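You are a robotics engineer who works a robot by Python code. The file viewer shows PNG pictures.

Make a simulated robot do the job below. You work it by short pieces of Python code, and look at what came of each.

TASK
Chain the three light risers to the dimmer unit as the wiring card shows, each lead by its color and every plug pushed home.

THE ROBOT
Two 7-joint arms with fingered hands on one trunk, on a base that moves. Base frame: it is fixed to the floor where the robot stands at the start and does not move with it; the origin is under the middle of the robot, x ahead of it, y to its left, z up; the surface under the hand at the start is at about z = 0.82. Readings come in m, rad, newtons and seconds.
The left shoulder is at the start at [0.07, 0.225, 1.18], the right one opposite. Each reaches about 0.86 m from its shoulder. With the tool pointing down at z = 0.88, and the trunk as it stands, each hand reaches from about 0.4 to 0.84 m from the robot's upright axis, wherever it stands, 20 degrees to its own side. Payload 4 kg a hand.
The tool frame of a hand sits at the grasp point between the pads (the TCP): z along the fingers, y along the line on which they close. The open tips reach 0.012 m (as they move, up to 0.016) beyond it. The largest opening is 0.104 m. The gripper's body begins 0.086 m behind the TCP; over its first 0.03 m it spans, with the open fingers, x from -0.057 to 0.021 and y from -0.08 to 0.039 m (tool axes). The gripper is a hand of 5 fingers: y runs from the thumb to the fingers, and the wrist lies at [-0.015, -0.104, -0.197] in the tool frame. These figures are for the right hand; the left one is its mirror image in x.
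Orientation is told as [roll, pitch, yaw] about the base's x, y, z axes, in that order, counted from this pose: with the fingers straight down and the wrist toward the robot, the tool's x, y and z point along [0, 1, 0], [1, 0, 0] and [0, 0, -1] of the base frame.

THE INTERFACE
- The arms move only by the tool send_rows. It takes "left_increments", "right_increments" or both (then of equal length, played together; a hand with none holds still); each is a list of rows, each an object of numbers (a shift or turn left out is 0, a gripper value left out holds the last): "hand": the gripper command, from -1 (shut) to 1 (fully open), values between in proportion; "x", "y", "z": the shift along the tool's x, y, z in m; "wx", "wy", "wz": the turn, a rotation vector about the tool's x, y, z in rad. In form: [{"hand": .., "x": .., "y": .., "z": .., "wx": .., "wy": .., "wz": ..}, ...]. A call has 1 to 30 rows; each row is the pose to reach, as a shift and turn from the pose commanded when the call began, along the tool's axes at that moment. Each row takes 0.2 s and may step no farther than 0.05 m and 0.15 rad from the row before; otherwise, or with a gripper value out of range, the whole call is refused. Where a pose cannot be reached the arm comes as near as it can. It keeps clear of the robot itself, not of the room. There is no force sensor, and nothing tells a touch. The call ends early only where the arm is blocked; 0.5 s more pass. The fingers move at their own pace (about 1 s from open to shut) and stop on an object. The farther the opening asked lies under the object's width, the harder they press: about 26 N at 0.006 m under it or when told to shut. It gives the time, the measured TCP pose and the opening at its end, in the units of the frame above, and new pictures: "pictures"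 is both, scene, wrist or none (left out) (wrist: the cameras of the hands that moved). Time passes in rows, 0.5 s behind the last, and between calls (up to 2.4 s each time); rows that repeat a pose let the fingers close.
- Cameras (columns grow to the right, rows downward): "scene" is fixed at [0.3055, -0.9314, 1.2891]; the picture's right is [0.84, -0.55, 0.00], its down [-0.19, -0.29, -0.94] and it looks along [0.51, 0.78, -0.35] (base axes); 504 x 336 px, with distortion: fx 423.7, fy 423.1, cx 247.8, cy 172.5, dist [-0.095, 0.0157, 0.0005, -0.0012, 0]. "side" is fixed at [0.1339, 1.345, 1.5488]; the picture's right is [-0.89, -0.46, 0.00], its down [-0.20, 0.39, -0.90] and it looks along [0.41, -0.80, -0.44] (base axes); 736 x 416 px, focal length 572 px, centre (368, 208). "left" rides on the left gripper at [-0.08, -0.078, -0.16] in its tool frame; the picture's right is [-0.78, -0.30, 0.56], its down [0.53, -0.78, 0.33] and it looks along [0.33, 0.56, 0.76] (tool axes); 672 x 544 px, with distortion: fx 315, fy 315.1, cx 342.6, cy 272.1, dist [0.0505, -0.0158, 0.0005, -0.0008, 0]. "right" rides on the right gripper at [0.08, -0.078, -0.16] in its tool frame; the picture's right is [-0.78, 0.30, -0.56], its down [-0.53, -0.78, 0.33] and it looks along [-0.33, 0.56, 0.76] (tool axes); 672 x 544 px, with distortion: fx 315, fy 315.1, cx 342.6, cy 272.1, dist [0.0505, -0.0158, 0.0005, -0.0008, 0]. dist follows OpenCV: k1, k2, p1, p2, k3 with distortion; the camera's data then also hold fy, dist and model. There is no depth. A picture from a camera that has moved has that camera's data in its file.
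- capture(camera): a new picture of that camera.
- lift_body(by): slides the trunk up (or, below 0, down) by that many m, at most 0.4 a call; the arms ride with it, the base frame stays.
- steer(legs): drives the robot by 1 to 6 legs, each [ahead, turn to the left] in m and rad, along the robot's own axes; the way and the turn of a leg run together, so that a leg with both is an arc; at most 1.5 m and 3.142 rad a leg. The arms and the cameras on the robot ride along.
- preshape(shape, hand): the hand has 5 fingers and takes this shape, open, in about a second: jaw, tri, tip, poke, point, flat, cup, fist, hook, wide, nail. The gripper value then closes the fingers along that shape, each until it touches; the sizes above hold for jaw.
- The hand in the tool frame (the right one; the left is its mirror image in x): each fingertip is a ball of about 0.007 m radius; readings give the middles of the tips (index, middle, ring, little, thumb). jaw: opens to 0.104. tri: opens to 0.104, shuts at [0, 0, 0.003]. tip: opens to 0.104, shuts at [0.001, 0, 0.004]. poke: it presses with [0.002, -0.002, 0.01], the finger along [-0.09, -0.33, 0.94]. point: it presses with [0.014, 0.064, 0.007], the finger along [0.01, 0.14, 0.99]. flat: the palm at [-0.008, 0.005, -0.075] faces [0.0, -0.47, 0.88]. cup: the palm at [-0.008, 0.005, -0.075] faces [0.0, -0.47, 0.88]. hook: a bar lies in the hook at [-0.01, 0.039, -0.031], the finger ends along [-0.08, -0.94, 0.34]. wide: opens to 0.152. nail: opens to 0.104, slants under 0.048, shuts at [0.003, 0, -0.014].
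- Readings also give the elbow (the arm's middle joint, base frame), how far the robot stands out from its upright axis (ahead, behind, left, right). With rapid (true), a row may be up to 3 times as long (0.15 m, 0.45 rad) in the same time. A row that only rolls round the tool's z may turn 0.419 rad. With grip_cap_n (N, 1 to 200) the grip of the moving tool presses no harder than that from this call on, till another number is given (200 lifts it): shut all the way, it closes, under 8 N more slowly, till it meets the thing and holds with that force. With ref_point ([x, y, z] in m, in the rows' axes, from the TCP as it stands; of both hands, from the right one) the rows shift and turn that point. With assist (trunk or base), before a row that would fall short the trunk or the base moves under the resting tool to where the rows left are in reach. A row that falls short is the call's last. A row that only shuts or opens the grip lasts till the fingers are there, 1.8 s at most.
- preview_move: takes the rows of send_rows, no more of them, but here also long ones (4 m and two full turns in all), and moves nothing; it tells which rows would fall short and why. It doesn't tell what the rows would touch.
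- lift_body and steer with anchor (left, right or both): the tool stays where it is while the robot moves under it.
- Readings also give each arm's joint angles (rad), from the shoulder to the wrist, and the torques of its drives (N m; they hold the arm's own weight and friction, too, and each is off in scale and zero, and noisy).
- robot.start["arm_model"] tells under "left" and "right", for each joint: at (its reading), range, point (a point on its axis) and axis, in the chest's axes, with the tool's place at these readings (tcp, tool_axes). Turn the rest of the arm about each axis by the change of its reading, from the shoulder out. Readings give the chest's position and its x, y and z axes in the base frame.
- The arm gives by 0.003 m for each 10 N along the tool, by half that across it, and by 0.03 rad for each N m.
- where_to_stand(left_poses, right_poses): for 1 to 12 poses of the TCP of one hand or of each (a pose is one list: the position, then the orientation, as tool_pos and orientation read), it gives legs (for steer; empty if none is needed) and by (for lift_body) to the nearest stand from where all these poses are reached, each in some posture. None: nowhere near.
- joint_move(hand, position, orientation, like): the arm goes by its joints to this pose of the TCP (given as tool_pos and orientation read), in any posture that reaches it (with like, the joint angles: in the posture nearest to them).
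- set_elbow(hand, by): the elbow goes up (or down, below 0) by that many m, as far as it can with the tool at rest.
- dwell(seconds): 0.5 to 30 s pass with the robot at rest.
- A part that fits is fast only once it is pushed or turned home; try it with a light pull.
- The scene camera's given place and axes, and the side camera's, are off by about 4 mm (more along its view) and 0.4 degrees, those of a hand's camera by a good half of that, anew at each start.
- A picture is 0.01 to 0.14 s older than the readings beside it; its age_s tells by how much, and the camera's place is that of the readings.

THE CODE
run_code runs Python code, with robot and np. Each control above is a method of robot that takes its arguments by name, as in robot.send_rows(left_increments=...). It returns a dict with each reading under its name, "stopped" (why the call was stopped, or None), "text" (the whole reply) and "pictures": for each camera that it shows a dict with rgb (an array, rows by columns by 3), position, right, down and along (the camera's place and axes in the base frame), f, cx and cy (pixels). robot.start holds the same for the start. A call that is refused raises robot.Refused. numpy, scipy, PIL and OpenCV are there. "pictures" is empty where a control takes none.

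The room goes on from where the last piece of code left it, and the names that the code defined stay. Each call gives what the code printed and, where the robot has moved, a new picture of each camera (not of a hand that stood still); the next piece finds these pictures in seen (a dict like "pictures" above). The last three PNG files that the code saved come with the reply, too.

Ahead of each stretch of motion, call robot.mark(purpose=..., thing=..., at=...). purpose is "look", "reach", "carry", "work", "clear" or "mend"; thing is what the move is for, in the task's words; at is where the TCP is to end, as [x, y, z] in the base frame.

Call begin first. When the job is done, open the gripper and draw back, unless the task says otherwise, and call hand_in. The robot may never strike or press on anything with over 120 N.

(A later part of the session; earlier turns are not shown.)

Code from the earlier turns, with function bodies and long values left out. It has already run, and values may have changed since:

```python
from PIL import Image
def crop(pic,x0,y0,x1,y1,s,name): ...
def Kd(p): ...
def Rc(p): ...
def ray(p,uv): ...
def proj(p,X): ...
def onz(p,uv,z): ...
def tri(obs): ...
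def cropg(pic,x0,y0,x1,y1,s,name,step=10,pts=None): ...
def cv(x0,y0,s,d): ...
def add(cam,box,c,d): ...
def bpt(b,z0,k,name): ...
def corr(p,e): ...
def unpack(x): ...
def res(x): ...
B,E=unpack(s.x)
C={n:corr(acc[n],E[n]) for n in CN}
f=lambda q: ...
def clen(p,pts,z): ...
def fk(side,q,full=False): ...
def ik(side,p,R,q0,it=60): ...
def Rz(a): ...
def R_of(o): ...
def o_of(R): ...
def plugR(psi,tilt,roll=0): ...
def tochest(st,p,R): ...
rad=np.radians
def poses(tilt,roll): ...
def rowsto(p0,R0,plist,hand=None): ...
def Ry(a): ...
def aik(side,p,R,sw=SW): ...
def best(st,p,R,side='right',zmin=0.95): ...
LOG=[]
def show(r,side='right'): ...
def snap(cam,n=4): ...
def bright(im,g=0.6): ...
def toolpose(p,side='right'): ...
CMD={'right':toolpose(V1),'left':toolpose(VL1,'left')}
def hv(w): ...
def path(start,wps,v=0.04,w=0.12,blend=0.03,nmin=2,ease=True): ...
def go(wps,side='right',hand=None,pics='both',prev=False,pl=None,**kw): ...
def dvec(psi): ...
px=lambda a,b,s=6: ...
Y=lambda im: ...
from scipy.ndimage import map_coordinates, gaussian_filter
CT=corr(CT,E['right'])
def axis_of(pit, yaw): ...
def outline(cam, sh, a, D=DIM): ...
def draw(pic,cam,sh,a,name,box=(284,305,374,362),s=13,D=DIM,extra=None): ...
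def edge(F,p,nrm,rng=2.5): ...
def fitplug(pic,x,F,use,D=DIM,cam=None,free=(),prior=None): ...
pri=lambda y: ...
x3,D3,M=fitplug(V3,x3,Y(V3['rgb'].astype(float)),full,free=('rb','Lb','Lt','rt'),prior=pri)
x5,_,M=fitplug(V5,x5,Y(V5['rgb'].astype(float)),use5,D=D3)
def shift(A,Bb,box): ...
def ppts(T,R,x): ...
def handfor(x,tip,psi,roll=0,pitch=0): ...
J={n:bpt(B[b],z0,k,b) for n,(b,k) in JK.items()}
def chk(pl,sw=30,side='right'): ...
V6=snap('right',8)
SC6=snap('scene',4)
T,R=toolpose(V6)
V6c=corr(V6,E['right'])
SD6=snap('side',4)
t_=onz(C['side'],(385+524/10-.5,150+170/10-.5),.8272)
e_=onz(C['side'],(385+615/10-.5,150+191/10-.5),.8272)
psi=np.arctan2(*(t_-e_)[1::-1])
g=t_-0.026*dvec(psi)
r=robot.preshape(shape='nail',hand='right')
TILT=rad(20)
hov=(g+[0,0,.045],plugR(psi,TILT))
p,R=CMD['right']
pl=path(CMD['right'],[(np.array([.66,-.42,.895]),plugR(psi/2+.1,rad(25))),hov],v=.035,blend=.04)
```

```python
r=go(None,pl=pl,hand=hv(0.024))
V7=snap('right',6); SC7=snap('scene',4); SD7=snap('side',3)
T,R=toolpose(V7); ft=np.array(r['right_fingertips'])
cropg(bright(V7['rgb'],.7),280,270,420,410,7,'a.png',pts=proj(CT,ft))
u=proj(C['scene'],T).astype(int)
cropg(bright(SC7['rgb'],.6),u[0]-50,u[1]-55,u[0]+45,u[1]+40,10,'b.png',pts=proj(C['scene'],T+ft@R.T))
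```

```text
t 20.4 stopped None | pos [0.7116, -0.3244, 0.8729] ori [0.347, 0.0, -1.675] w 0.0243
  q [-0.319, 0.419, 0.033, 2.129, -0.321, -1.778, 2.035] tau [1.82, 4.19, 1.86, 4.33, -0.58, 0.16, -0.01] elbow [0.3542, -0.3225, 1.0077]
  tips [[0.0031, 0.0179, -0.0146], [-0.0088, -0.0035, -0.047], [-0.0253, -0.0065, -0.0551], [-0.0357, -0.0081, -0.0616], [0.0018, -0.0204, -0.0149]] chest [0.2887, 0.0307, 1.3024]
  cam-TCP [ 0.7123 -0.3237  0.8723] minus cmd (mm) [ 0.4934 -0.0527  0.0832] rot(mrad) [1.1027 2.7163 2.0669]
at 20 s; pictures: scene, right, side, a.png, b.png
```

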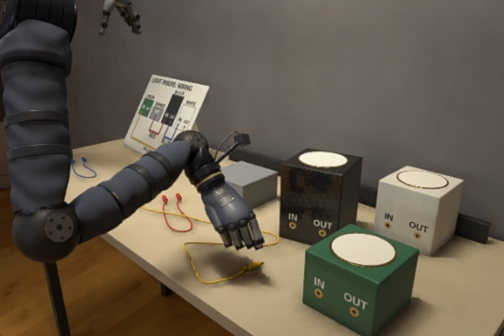

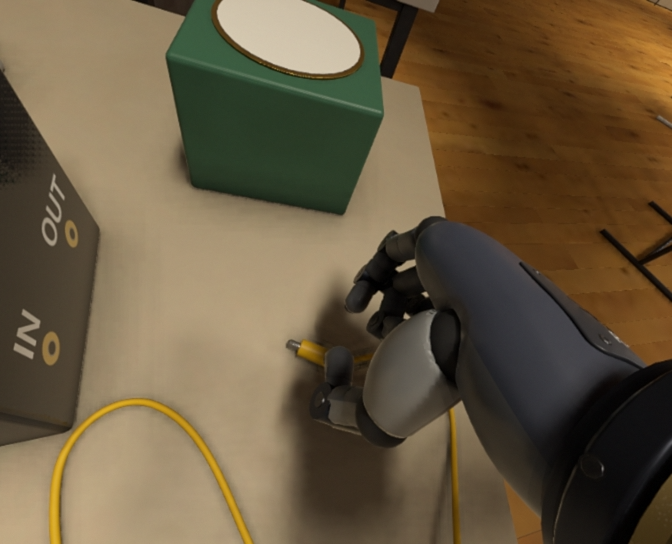

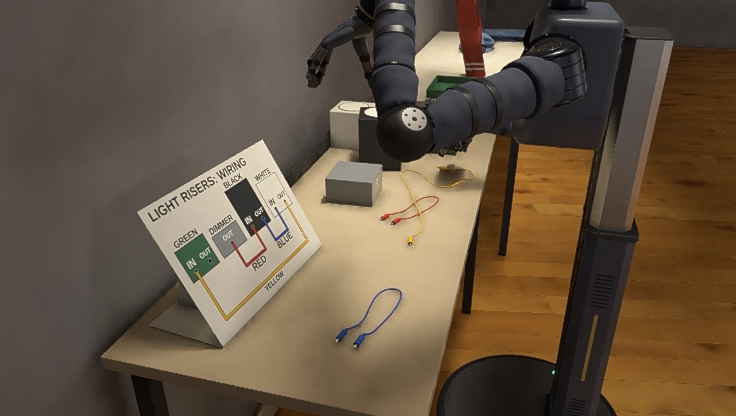

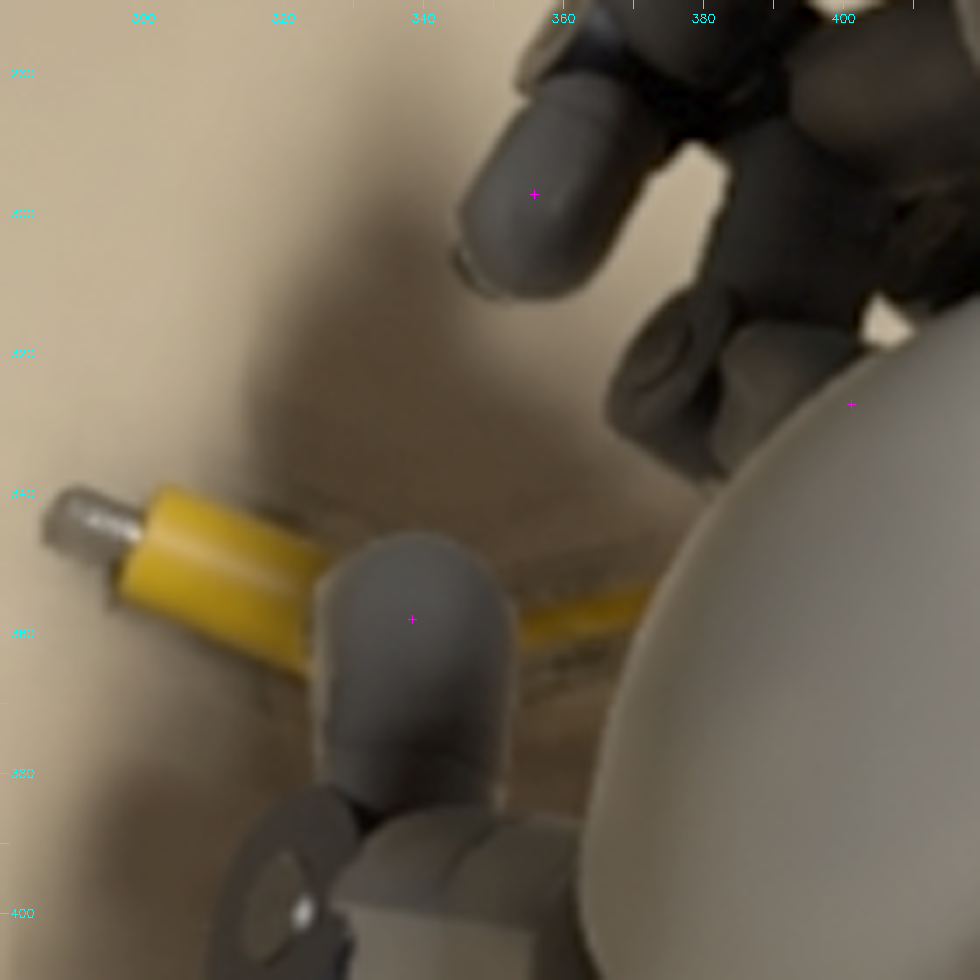

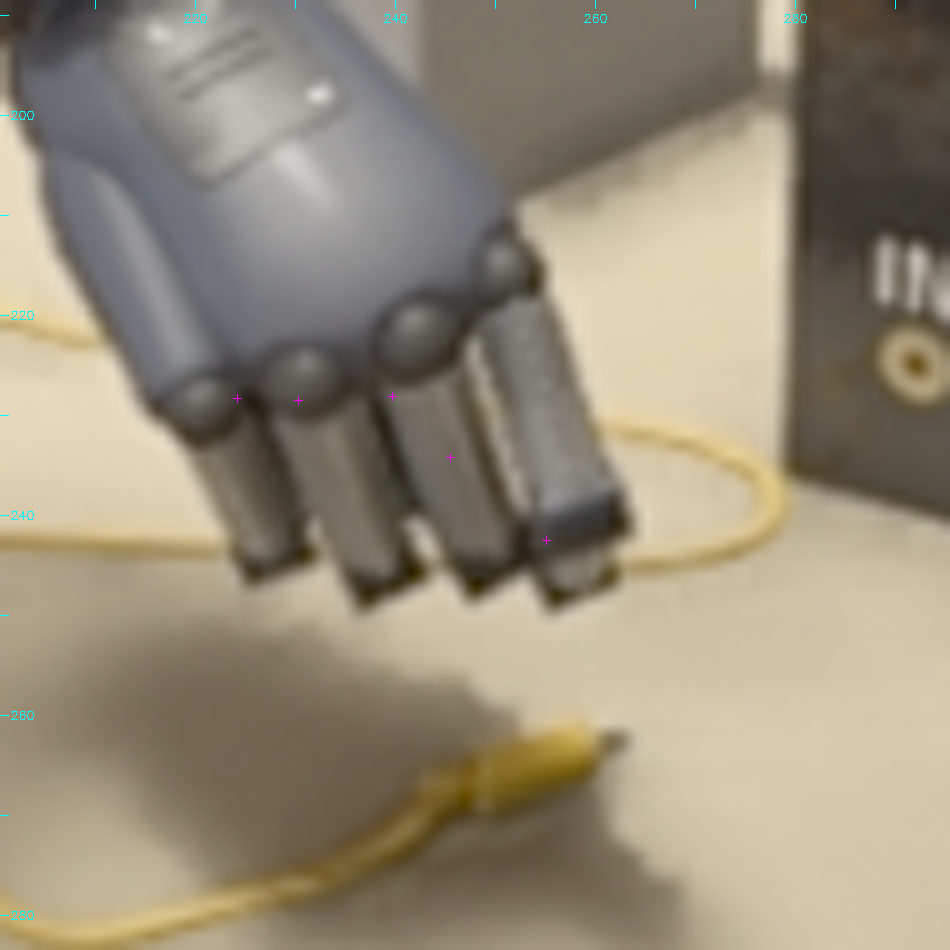

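```python
def ontool(p,uv,T,R,ax,val):
    o,v=ray(p,uv); o=R.T@(o-T); v=R.T@v; return o+v*(val-o[ax])/v[ax]
x0_,y0_=u[0]-50,u[1]-55
for n,q in dict(idx=(556,610),mid=(472,602),ring=(362,610),lit=(250,585)).items():
    uv=(x0_+q[0]/10-.5,y0_+q[1]/10-.5)
    for yy in (.028,.036):
        X=ontool(C['scene'],uv,T,R,1,yy); print(n,X,[round(float(-(X[2]*np.cos(t)-X[0]*np.sin(t))),4) for t in np.radians([15,20,25,30])])
T6,R6=toolpose(V6)
for n,q in dict(mid=(440,653),ring=(335,687),lit=(230,690)).items():
    uv=(240+q[0]/8-.5,230+q[1]/8-.5)
    for yy in (.028,.036):
        X=ontool(C['scene'],uv,T6,R6,1,yy); print('shut',n,X)
V7c=corr(V7,E['right'])
a=onz(V7c,(280+42/7-.5,270+515/7-.5),.8272); print('tip',a)
e1=onz(V7c,(280+168/7-.5,270+484/7-.5),.8272);e2=onz(V7c,(280+330/7-.5,270+552/7-.5),.8272); print(np.degrees(np.arctan2(*(e1-e2)[1::-1])))
e1=onz(V7c,(280+118/7-.5,270+585/7-.5),.8272);e2=onz(V7c,(280+305/7-.5,270+675/7-.5),.8272); print(np.degrees(np.arctan2(*(e1-e2)[1::-1])))
a=onz(C['scene'],(x0_+630/10-.5,y0_+738/10-.5),.8272);b=onz(C['scene'],(x0_+478/10-.5,y0_+782/10-.5),.8272);print(a,b,np.degrees(np.arctan2(*(a-b)[1::-1])))
Y7=Y(V7['rgb'].astype(float))
sh=R.T@(onz(V7c,(280+142/7-.5,270+535/7-.5),.8272)-T)
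pri=lambda y:[((T+R@y[:3])[2]-.8272)/.0002,(R@axis_of(*y[3:5]))[2]/.01]
x7,_,M=fitplug(V7,np.r_[sh,TILT,0.05],Y7,dict(top=range(7),bot=range(7),front=range(6),btop=range(4),tip=[0]),D=D3,prior=pri)
PP=ppts(T,R,x7); print(PP,np.degrees(np.arctan2(*(PP[0]-PP[2])[1::-1])))
draw(V7,CT,x7[:3],axis_of(*x7[3:]),'a.png',box=(275,325,365,382),D=D3,extra=M)
```

```text
idx [-0.003  0.028 -0.007] [0.006, 0.0055, 0.0051, 0.0046]
idx [-0.0052  0.036  -0.0135] [0.0117, 0.0109, 0.01, 0.0091]
mid [-0.0177  0.028  -0.0192] [0.014, 0.012, 0.01, 0.0078]
mid [-0.0197  0.036  -0.0256] [0.0196, 0.0173, 0.0148, 0.0123]
ring [-0.0377  0.028  -0.0312] [0.0203, 0.0164, 0.0123, 0.0081]
ring [-0.0395  0.036  -0.0373] [0.0258, 0.0216, 0.0171, 0.0126]
lit [-0.0551  0.028  -0.0494] [0.0334, 0.0276, 0.0215, 0.0152]
lit [-0.0566  0.036  -0.0553] [0.0388, 0.0326, 0.0262, 0.0196]
shut mid [-0.0184  0.028  -0.0226]
shut mid [-0.0215  0.036  -0.0365]
shut ring [-0.0394  0.028  -0.0409]
shut ring [-0.0419  0.036  -0.0544]
shut lit [-0.0563  0.028  -0.0652]
shut lit [-0.0584  0.036  -0.078 ]
tip [ 0.7394 -0.3229  0.8272]
-6.753384568058745
-9.809886725408578
[ 0.7368 -0.3301  0.8272] [ 0.7022 -0.3268  0.8272] -5.470973305296201
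sh(mm) [ 0.6688 -1.9732 48.2129] pit,yaw [20.0581  1.2036] sd [0.0923 0.079  0.1901] [0.6208 0.3319] rms 0.55 {}
   tip(mm) [ 9.6519 -1.7723 51.4928]
[[ 0.7388 -0.3247  0.8271]
 [ 0.7294 -0.3235  0.8272]
 [ 0.7041 -0.3202  0.8273]
 [ 0.6942 -0.319   0.8273]] -7.314027589349635
at 20 s; pictures: a.png
```

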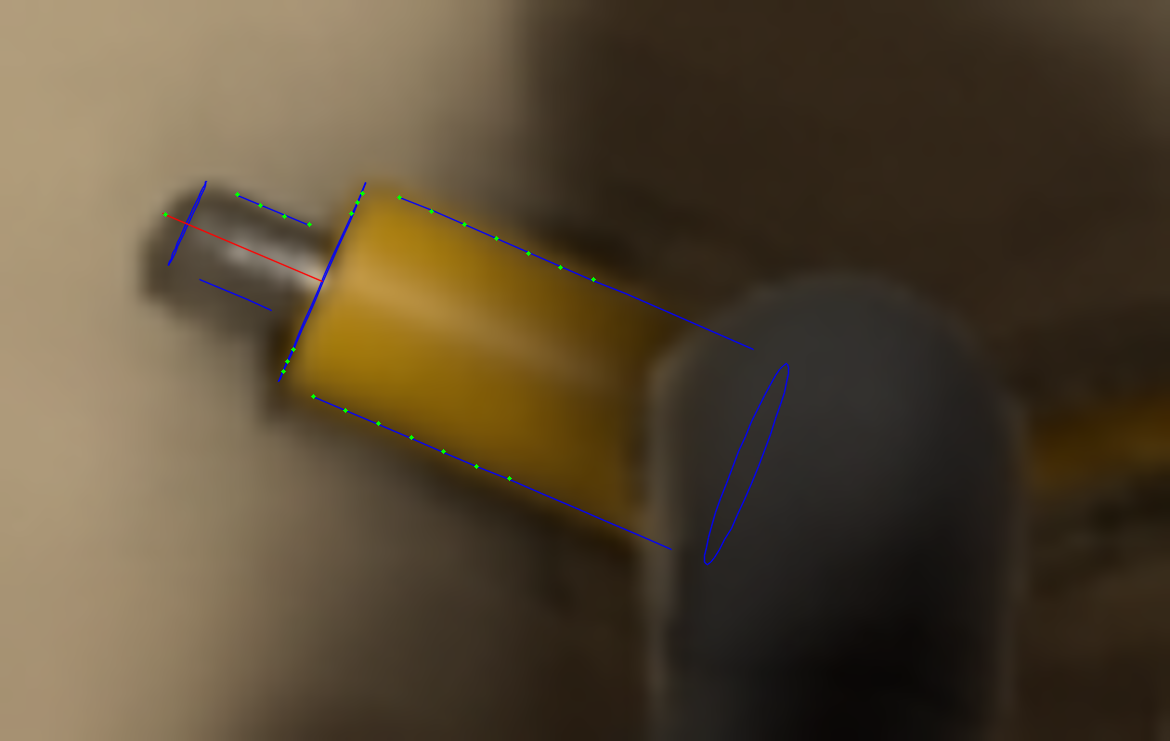

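```python
psi=rad(-7.3); ZT=0.8215
MID=np.array([.0025,-.003,-.0147])
Rg=plugR(psi,TILT); pin=PP[1]-0.015*dvec(psi); pin[2]=ZT+0.005
gp=pin-Rg@MID; print(gp)
r=go([(gp+[0,0,.012],Rg),(gp,Rg)],v=0.018,blend=0)
V8=snap('right',4)
T,R=toolpose(V8); ft=np.array(r['right_fingertips']); print((T+ft@R.T)[[0,4]])
cropg(bright(V8['rgb'],.7),290,280,410,400,8,'a.png',pts=proj(CT,ft))
```

```text
[ 0.7168 -0.3249  0.8118]
t 22.0 stopped None | pos [0.7162, -0.3233, 0.8135] ori [0.346, -0.001, -1.693] w 0.0241
  q [-0.309, 0.375, -0.012, 1.943, -0.368, -1.63, 2.122] tau [2.51, 3.64, 1.52, 3.8, -0.43, 0.01, -0.05] elbow [0.3561, -0.3114, 1.0016]
  tips [[0.0036, 0.0187, -0.0135], [-0.0088, -0.0035, -0.047], [-0.0253, -0.0065, -0.0551], [-0.0363, -0.0083, -0.0607], [0.0018, -0.0204, -0.0149]] chest [0.2887, 0.0308, 1.3027]
  cam-TCP [ 0.7175 -0.3233  0.8128] minus cmd (mm) [0.7047 1.5617 0.941 ] rot(mrad) [0.2165 3.3299 3.7116]
[[ 0.714  -0.3418  0.8267]
 [ 0.7167 -0.3027  0.8274]]
at 22 s; pictures: scene, right, side, a.png
```

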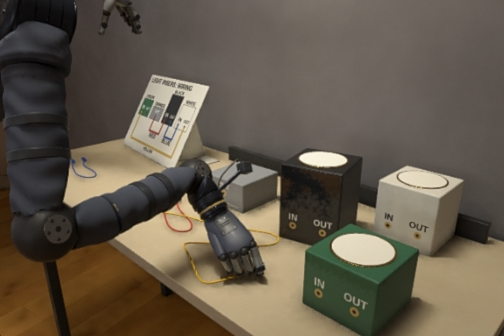

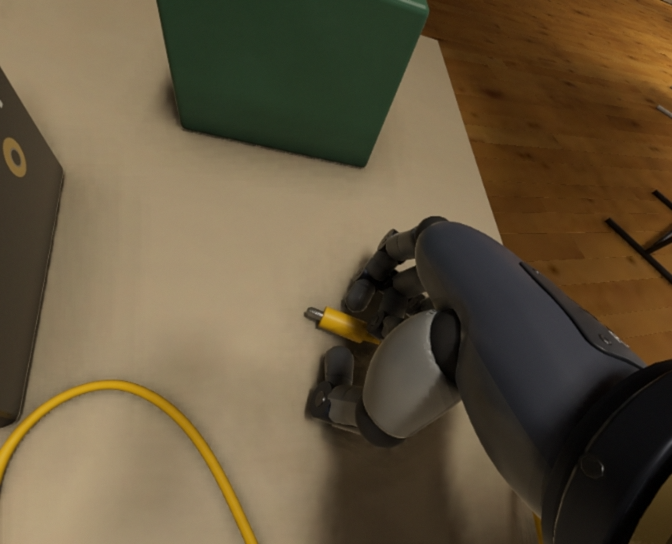

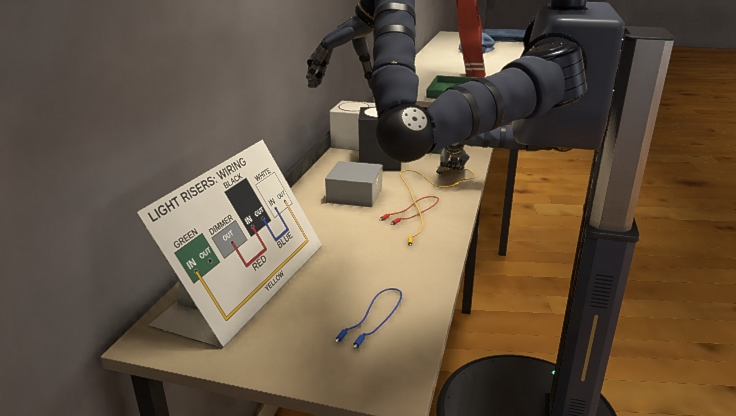

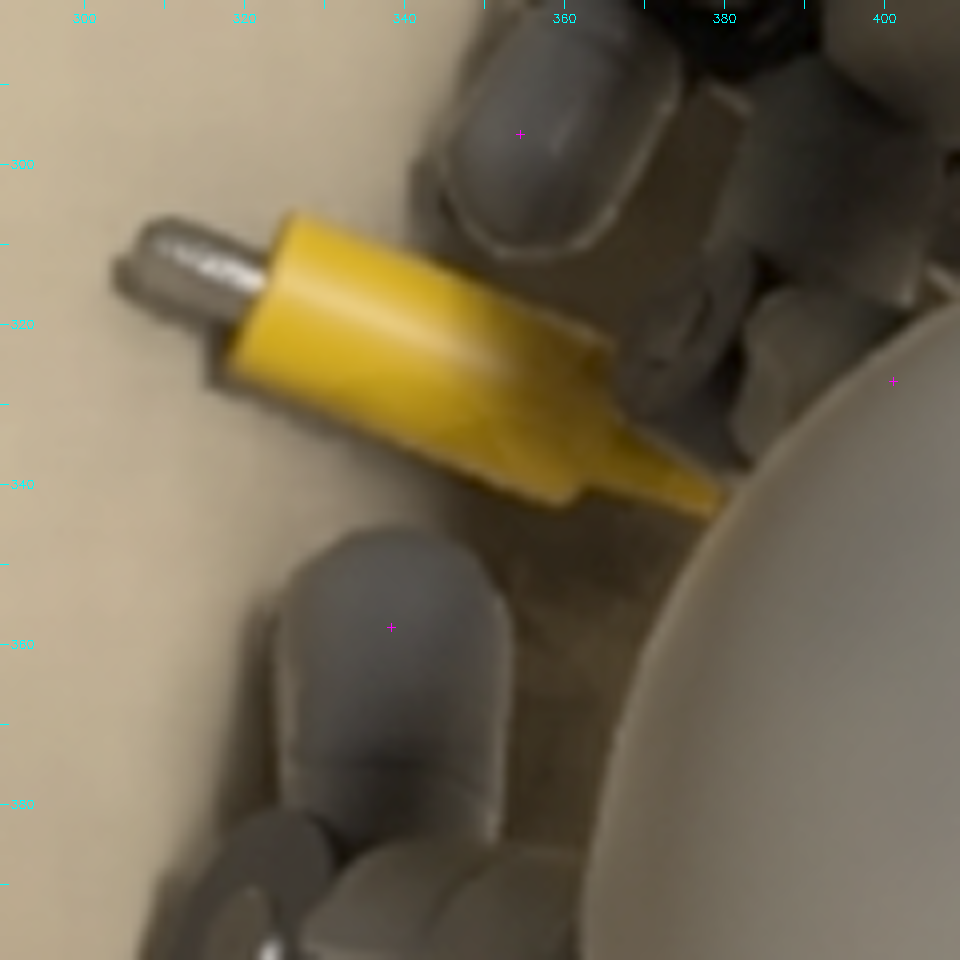

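```python
p,R=CMD['right']; p=p+[0,0,-.0025]
r=go(None,pl=[(p,R),(p,R)],hand=[None,-1],grip_cap_n=5)
V9=snap('right',3)
T,R_=toolpose(V9); ft=np.array(r['right_fingertips']); print((T+ft@R_.T)[[0,4]])
cropg(bright(V9['rgb'],.7),290,280,410,400,8,'a.png')
```

```text
t 22.9 stopped None | pos [0.7174, -0.3236, 0.812] ori [0.347, 0.001, -1.693] w 0.0139
  q [-0.307, 0.374, -0.01, 1.937, -0.368, -1.625, 2.124] tau [1.39, 3.36, 1.12, 3.02, -0.17, 0.0, -0.13] elbow [0.3533, -0.3087, 1.0018]
  tips [[0.0045, 0.0111, -0.0139], [-0.0088, -0.0035, -0.047], [-0.0253, -0.0065, -0.0551], [-0.0363, -0.0083, -0.0607], [0.0026, -0.0149, -0.0153]] chest [0.2882, 0.031, 1.3027]
  cam-TCP [ 0.7185 -0.324   0.8124] minus cmd (mm) [1.7117 0.9376 3.0316] rot(mrad) [1.2389 2.2494 3.9188]
[[ 0.7166 -0.3349  0.827 ]
 [ 0.7176 -0.3089  0.8277]]
at 23 s; pictures: scene, right, side, a.png
```

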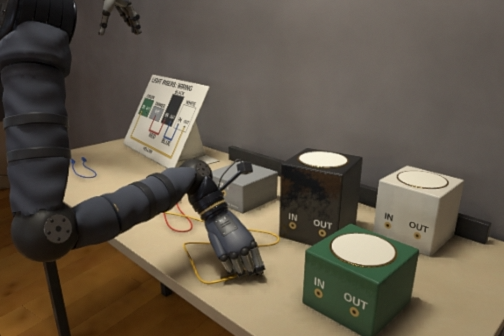

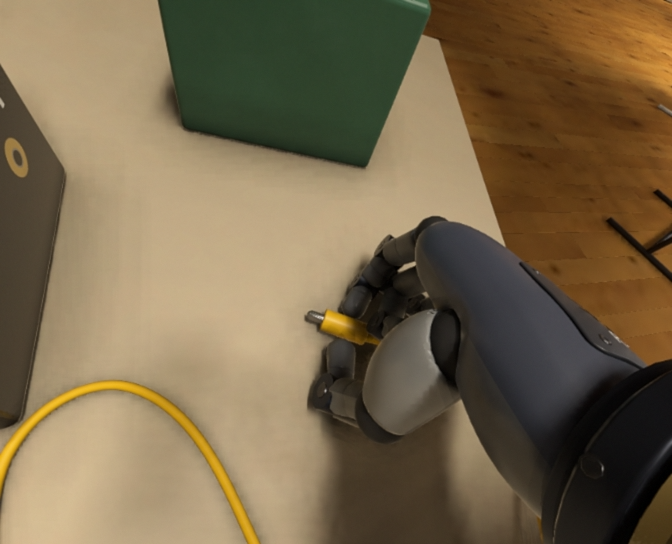

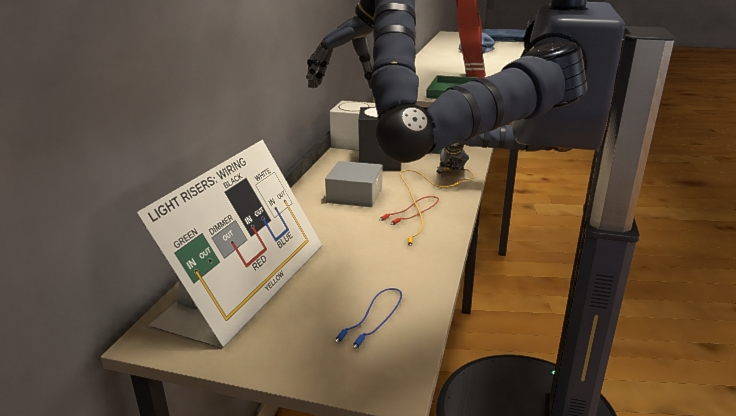

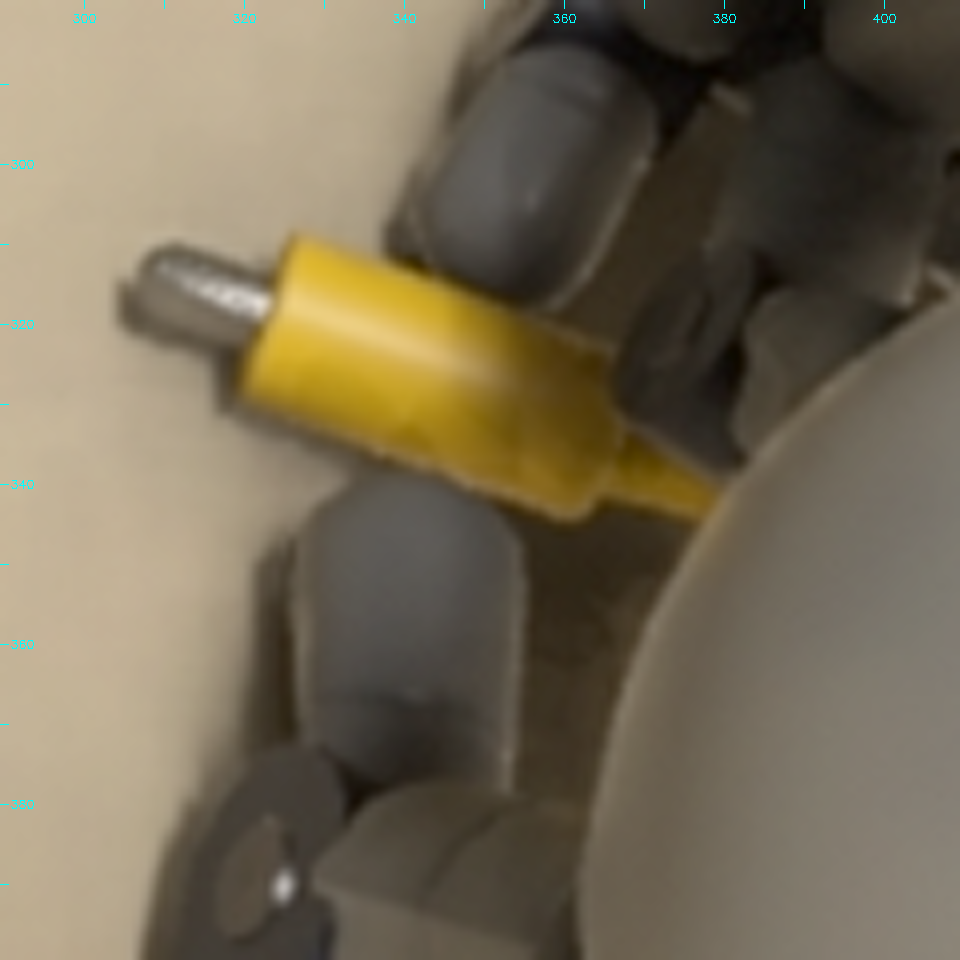

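```python
p,R=CMD['right']
r=go(None,pl=[(p,R),(p+[0,0,.004],R),(p+[0,0,.011],R),(p+[0,0,.019],R),(p+[0,0,.027],R)])
V10=snap('right',6)
cropg(bright(V10['rgb'],.7),290,280,410,400,8,'a.png')
def Yn(pic):
    im=pic['rgb'].astype(float); return Y(im)/(gaussian_filter(im[...,0],1.5)+20)*200
x8,_,M=fitplug(V8,np.array([.016,0,-.008,TILT,0]),Y(V8['rgb'].astype(float)),dict(top=range(10),bot=range(12),front=range(6),rear=[0,1],btop=range(4),tip=[0]),D=D3)
draw(V8,CT,x8[:3],axis_of(*x8[3:]),'b.png',box=(295,295,385,352),D=D3,extra=M)
print(ppts(*toolpose(V8),x8))
```

```text
t 24.2 stopped None | pos [0.7164, -0.3234, 0.836] ori [0.344, 0.001, -1.692] w 0.0069
  q [-0.309, 0.391, 0.002, 2.014, -0.351, -1.695, 2.091] tau [2.5, 4.38, 1.46, 4.43, -0.52, 0.01, -0.07] elbow [0.3566, -0.3139, 1.0015]
  tips [[0.0032, 0.0087, -0.0143], [-0.0087, -0.004, -0.0535], [-0.025, -0.006, -0.0616], [-0.0374, -0.0072, -0.0666], [0.0035, -0.0131, -0.0153]] chest [0.2896, 0.0289, 1.2995]
  cam-TCP [ 0.717  -0.3235  0.836 ] minus cmd (mm) [ 0.2445  1.4074 -0.3421] rot(mrad) [2.1976 5.4307 3.8983]
sh(mm) [16.3321 -0.4609 -7.6347] pit,yaw [23.1848  1.9156] sd [0.2334 0.2271 0.4248] [1.1177 0.5493] rms 0.76 {}
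   tip(mm) [25.1199 -0.1412 -3.871 ]
[[ 0.7396 -0.3259  0.8249]
 [ 0.7302 -0.3245  0.8255]
 [ 0.7051 -0.3205  0.827 ]
 [ 0.6952 -0.3189  0.8276]]
at 24 s; pictures: scene, right, side, a.png, b.png
```

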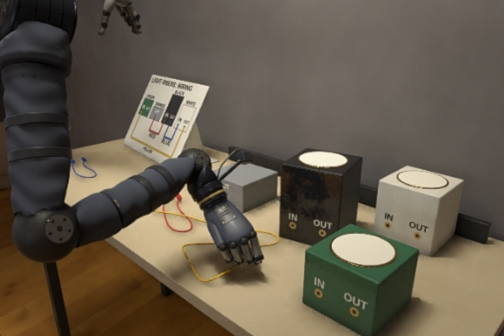

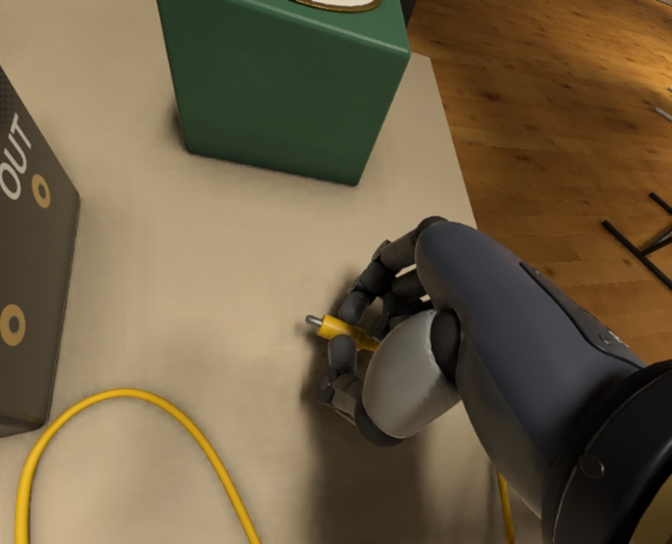

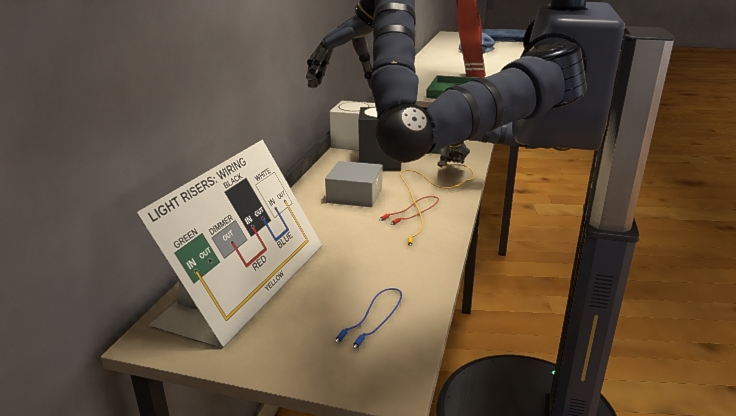

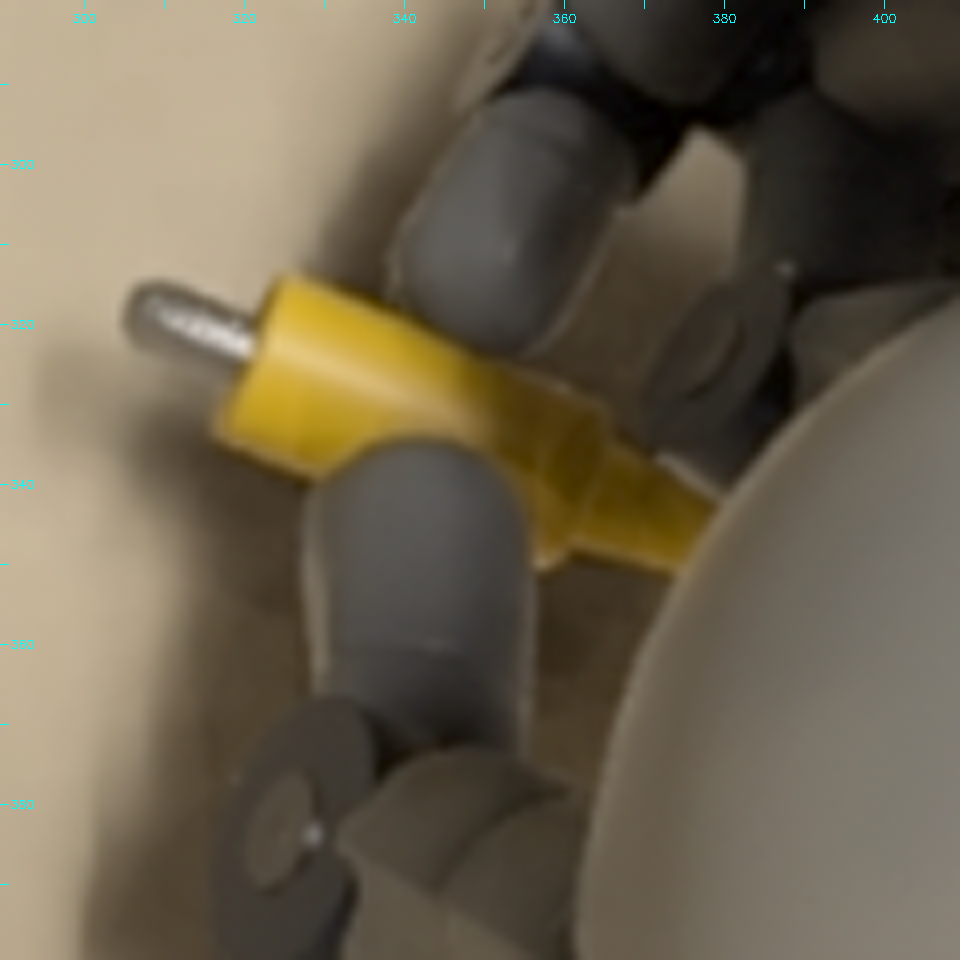

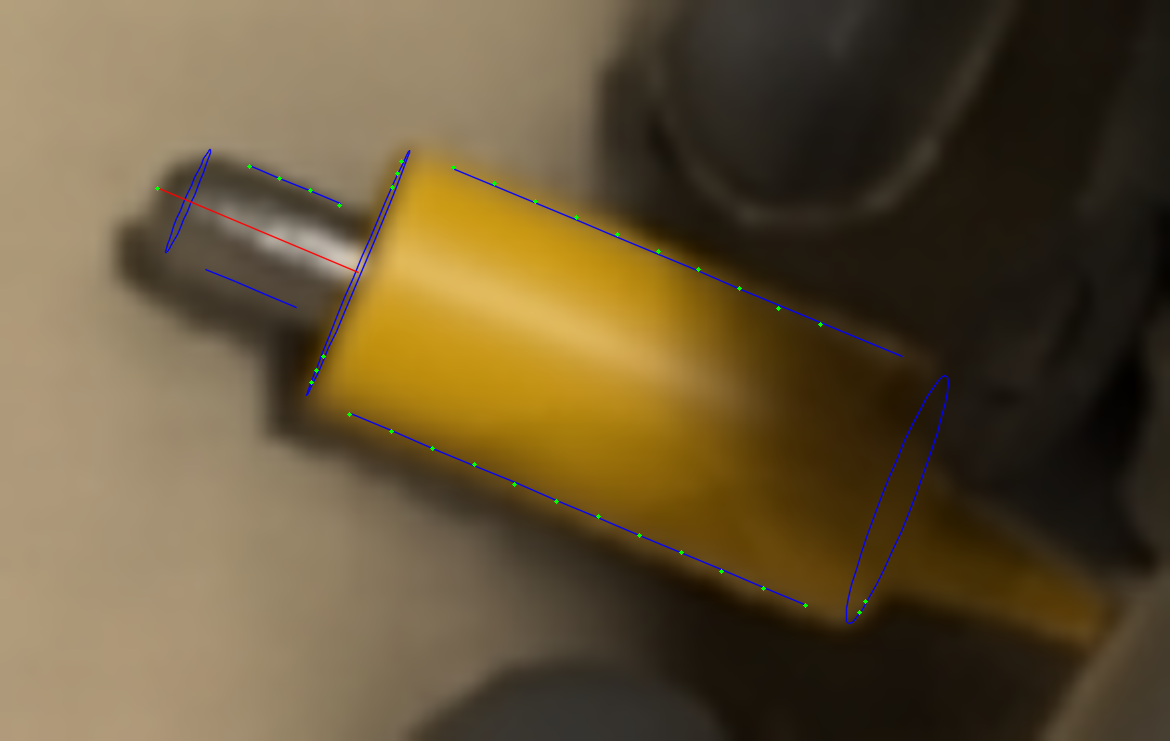

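```python
useh=dict(top=[0,1,2,3,8,9,10],bot=[0,1,2],front=range(6),rear=[0,1,2,3],btop=range(4),bbot=range(4),tip=[0])
x10,_,M=fitplug(V10,x8+[0,-.003,0,0,0],Yn(V10),useh,D=D3)
draw(V10,CT,x10[:3],axis_of(*x10[3:]),'a.png',box=(295,302,385,359),D=D3,extra=M)
r=robot.dwell(seconds=2); show(r)
V11=snap('right',6)
x11,_,M=fitplug(V11,x10,Yn(V11),useh,D=D3)
draw(V11,CT,x11[:3],axis_of(*x11[3:]),'b.png',box=(295,302,385,359),D=D3,extra=M)
```

```text
sh(mm) [14.357  -4.0255 -5.4786] pit,yaw [26.7875  2.8566] sd [0.181  0.1794 0.3519] [1.196  0.6599] rms 3.33 {}
   tip(mm) [22.8851 -3.5488 -1.173 ]
t 26.2 stopped None | pos [0.716, -0.3226, 0.8364] ori [0.344, 0.001, -1.692] w 0.0069
  q [-0.309, 0.391, 0.003, 2.016, -0.351, -1.696, 2.091] tau [2.22, 3.91, 1.61, 4.65, -0.61, 0.05, 0.01] elbow [0.3566, -0.3139, 1.0015]
  tips [[0.0032, 0.0087, -0.0143], [-0.0087, -0.004, -0.0535], [-0.025, -0.006, -0.0616], [-0.0374, -0.0072, -0.0666], [0.0035, -0.0131, -0.0153]] chest [0.2896, 0.0289, 1.2995]
sh(mm) [14.1138 -3.7604 -4.6309] pit,yaw [25.6076  1.6183] sd [0.3094 0.288  0.5767] [1.5046 0.7277] rms 2.91 {}
   tip(mm) [22.7361 -3.4903 -0.4984]
at 26 s; pictures: scene, side, a.png, b.png
```

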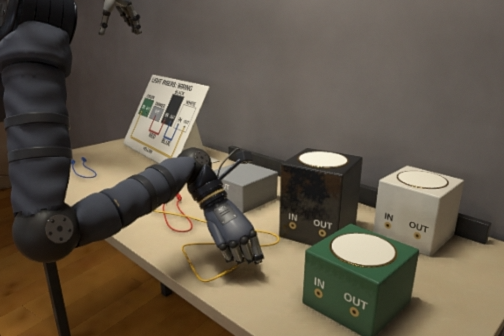

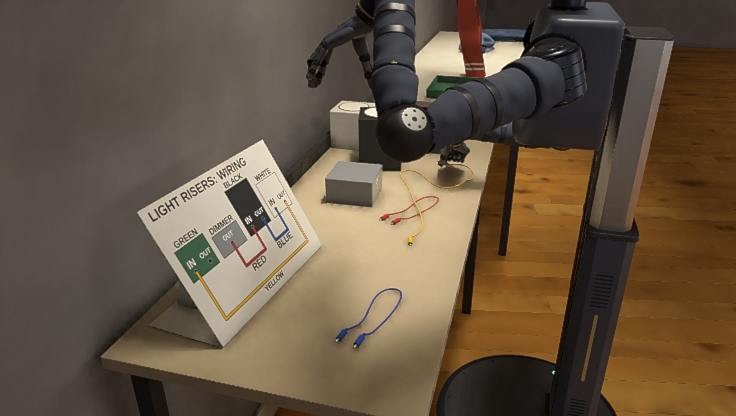

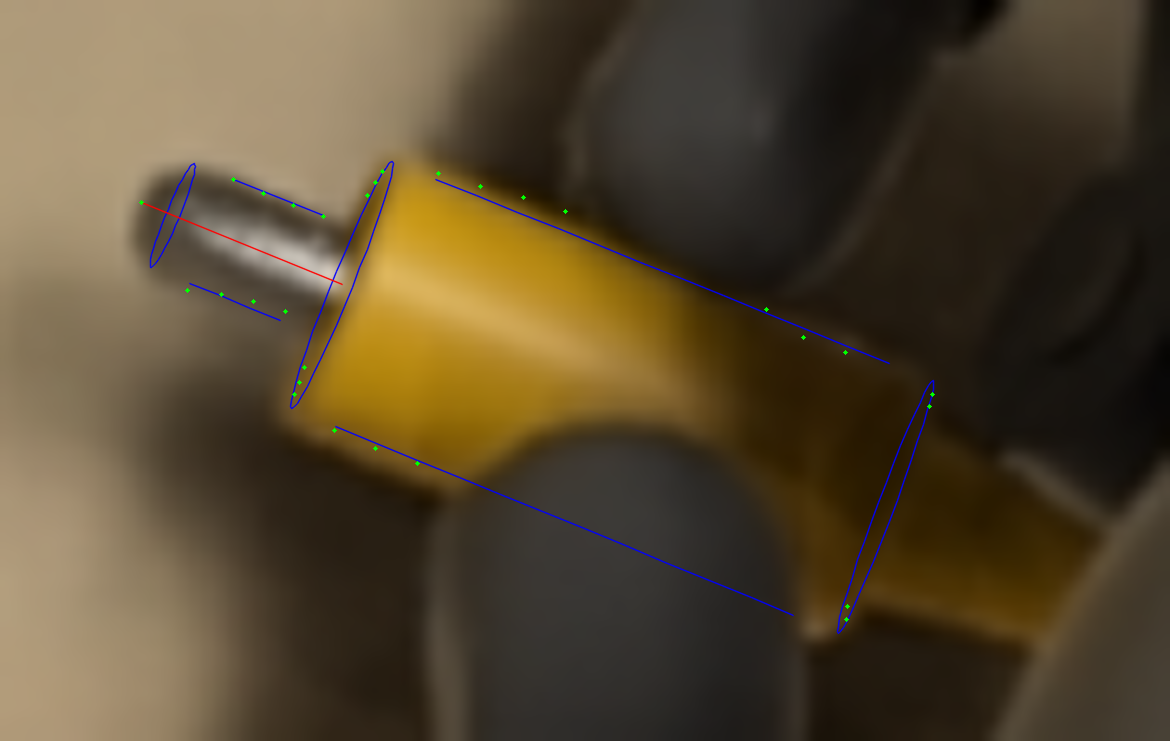

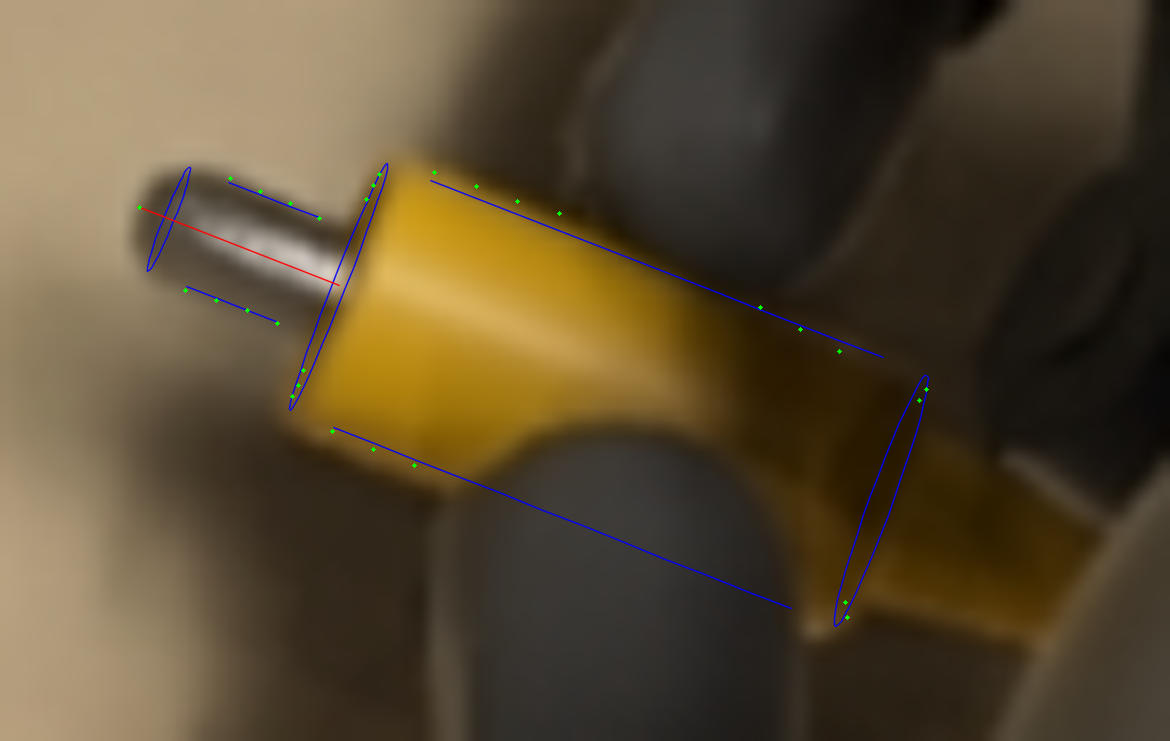

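```python
SC11=snap('scene',4)
SC9=LOG[-2][2]['pictures']['scene']; SC8=LOG[-3][2]['pictures']['scene']
def side_by(ims,box,s,name,g=.6,pts=None):
    x0,y0,x1,y1=box; out=[]
    for i,im in enumerate(ims):
        cropg(bright(im['rgb'],g),x0,y0,x1,y1,s,'t.jpg',pts=None if pts is None else pts[i]); out.append(np.array(Image.open('t.jpg')))
    Image.fromarray(np.hstack(out)).save(name)
side_by([SC7,SC9,SC11],(240,240,274,286),14,'a.png')
cropg(bright(V11['rgb'],.45),298,305,382,360,14,'b.png')
cropg(bright(V9['rgb'],.45),298,300,382,355,14,'c.png')
```

```text
at 26 s; pictures: a.png, b.png, c.png
```

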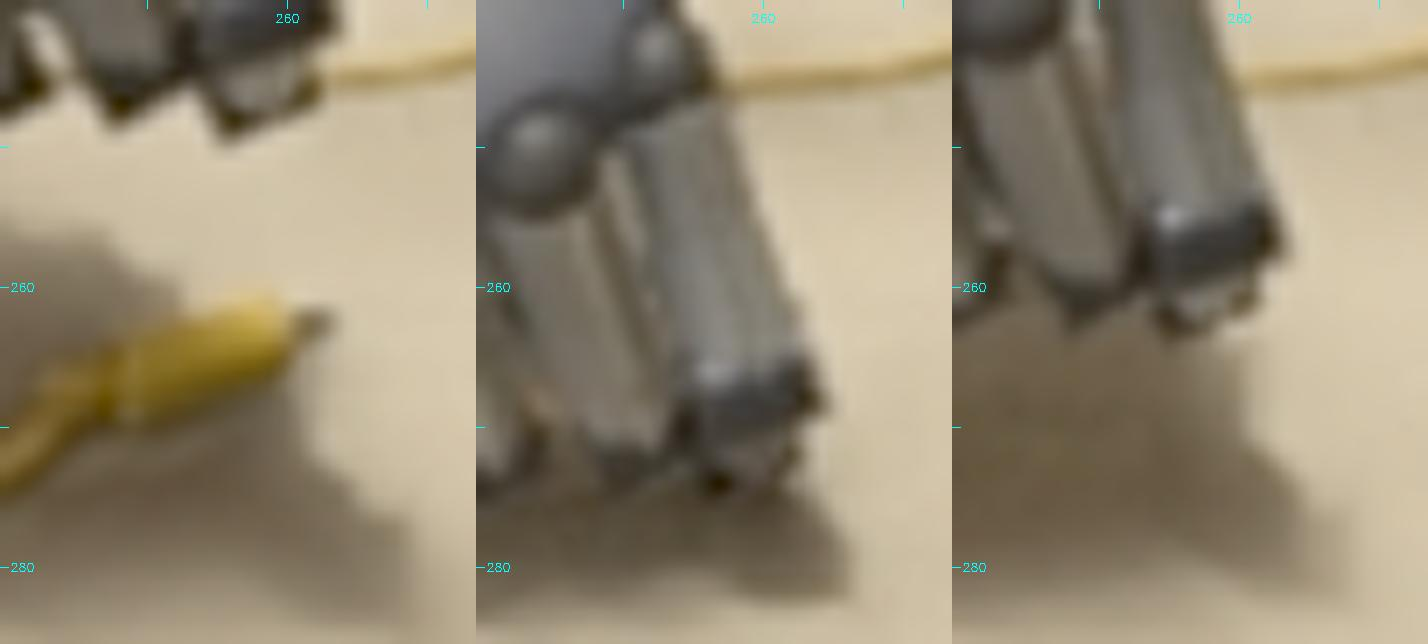

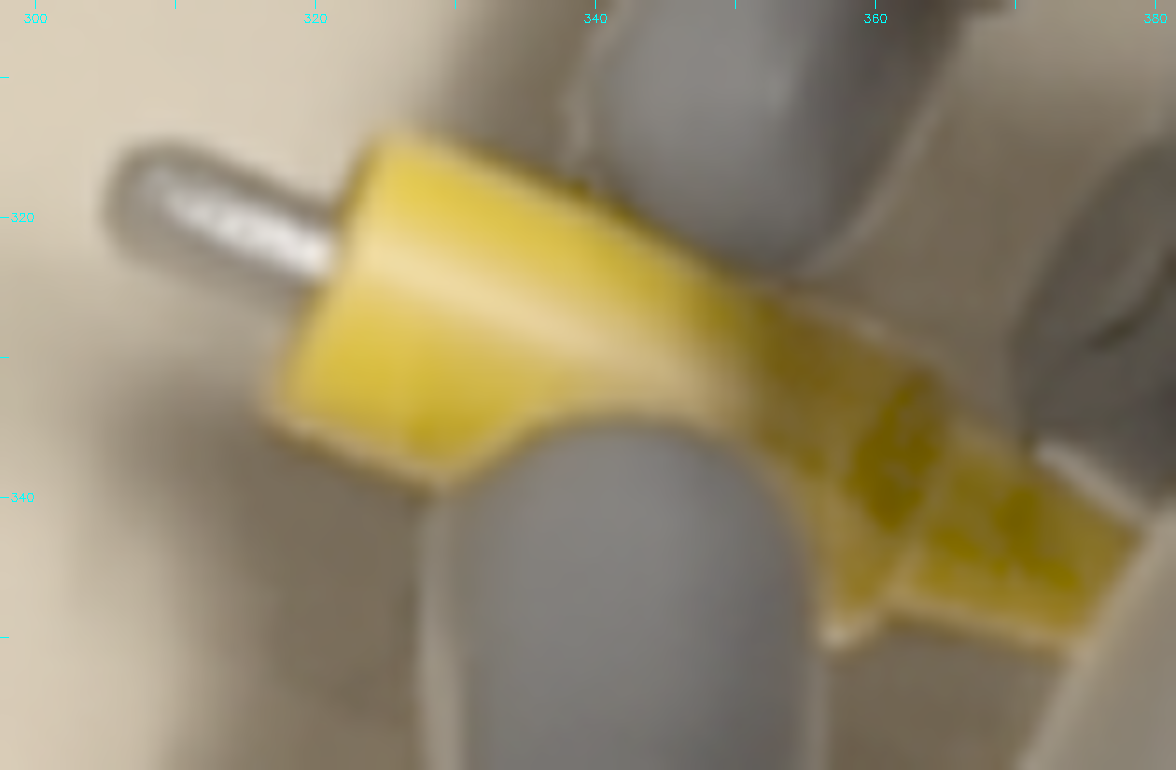

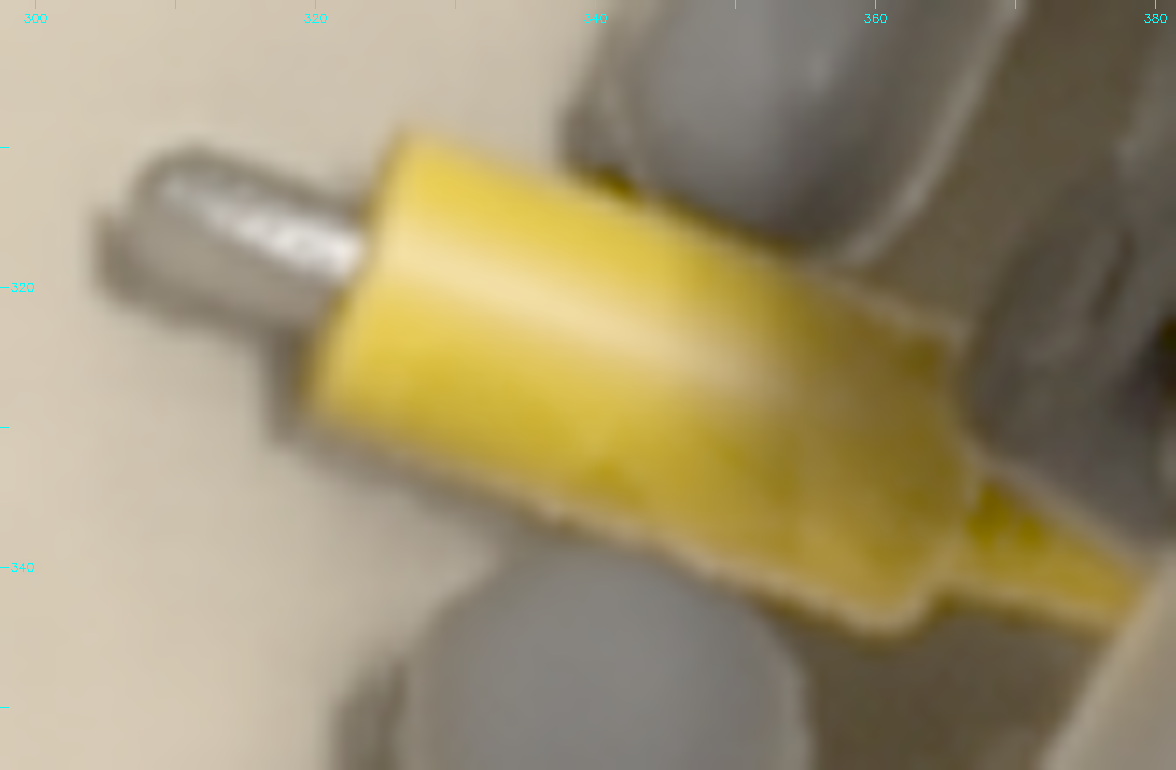

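```python
SD11=snap('side',6)
T11,R11=toolpose(V11); T8,R8=toolpose(V8)
side_by([SD6,SD11],(430,148,466,178),18,'a.png',g=.8,pts=[proj(C['side'],ppts(T8,R8,x8)),proj(C['side'],ppts(T11,R11,x10))])
side_by([SD6,SD11],(430,148,466,178),18,'b.png',g=.8)
```

```text
at 26 s; pictures: a.png, b.png
```

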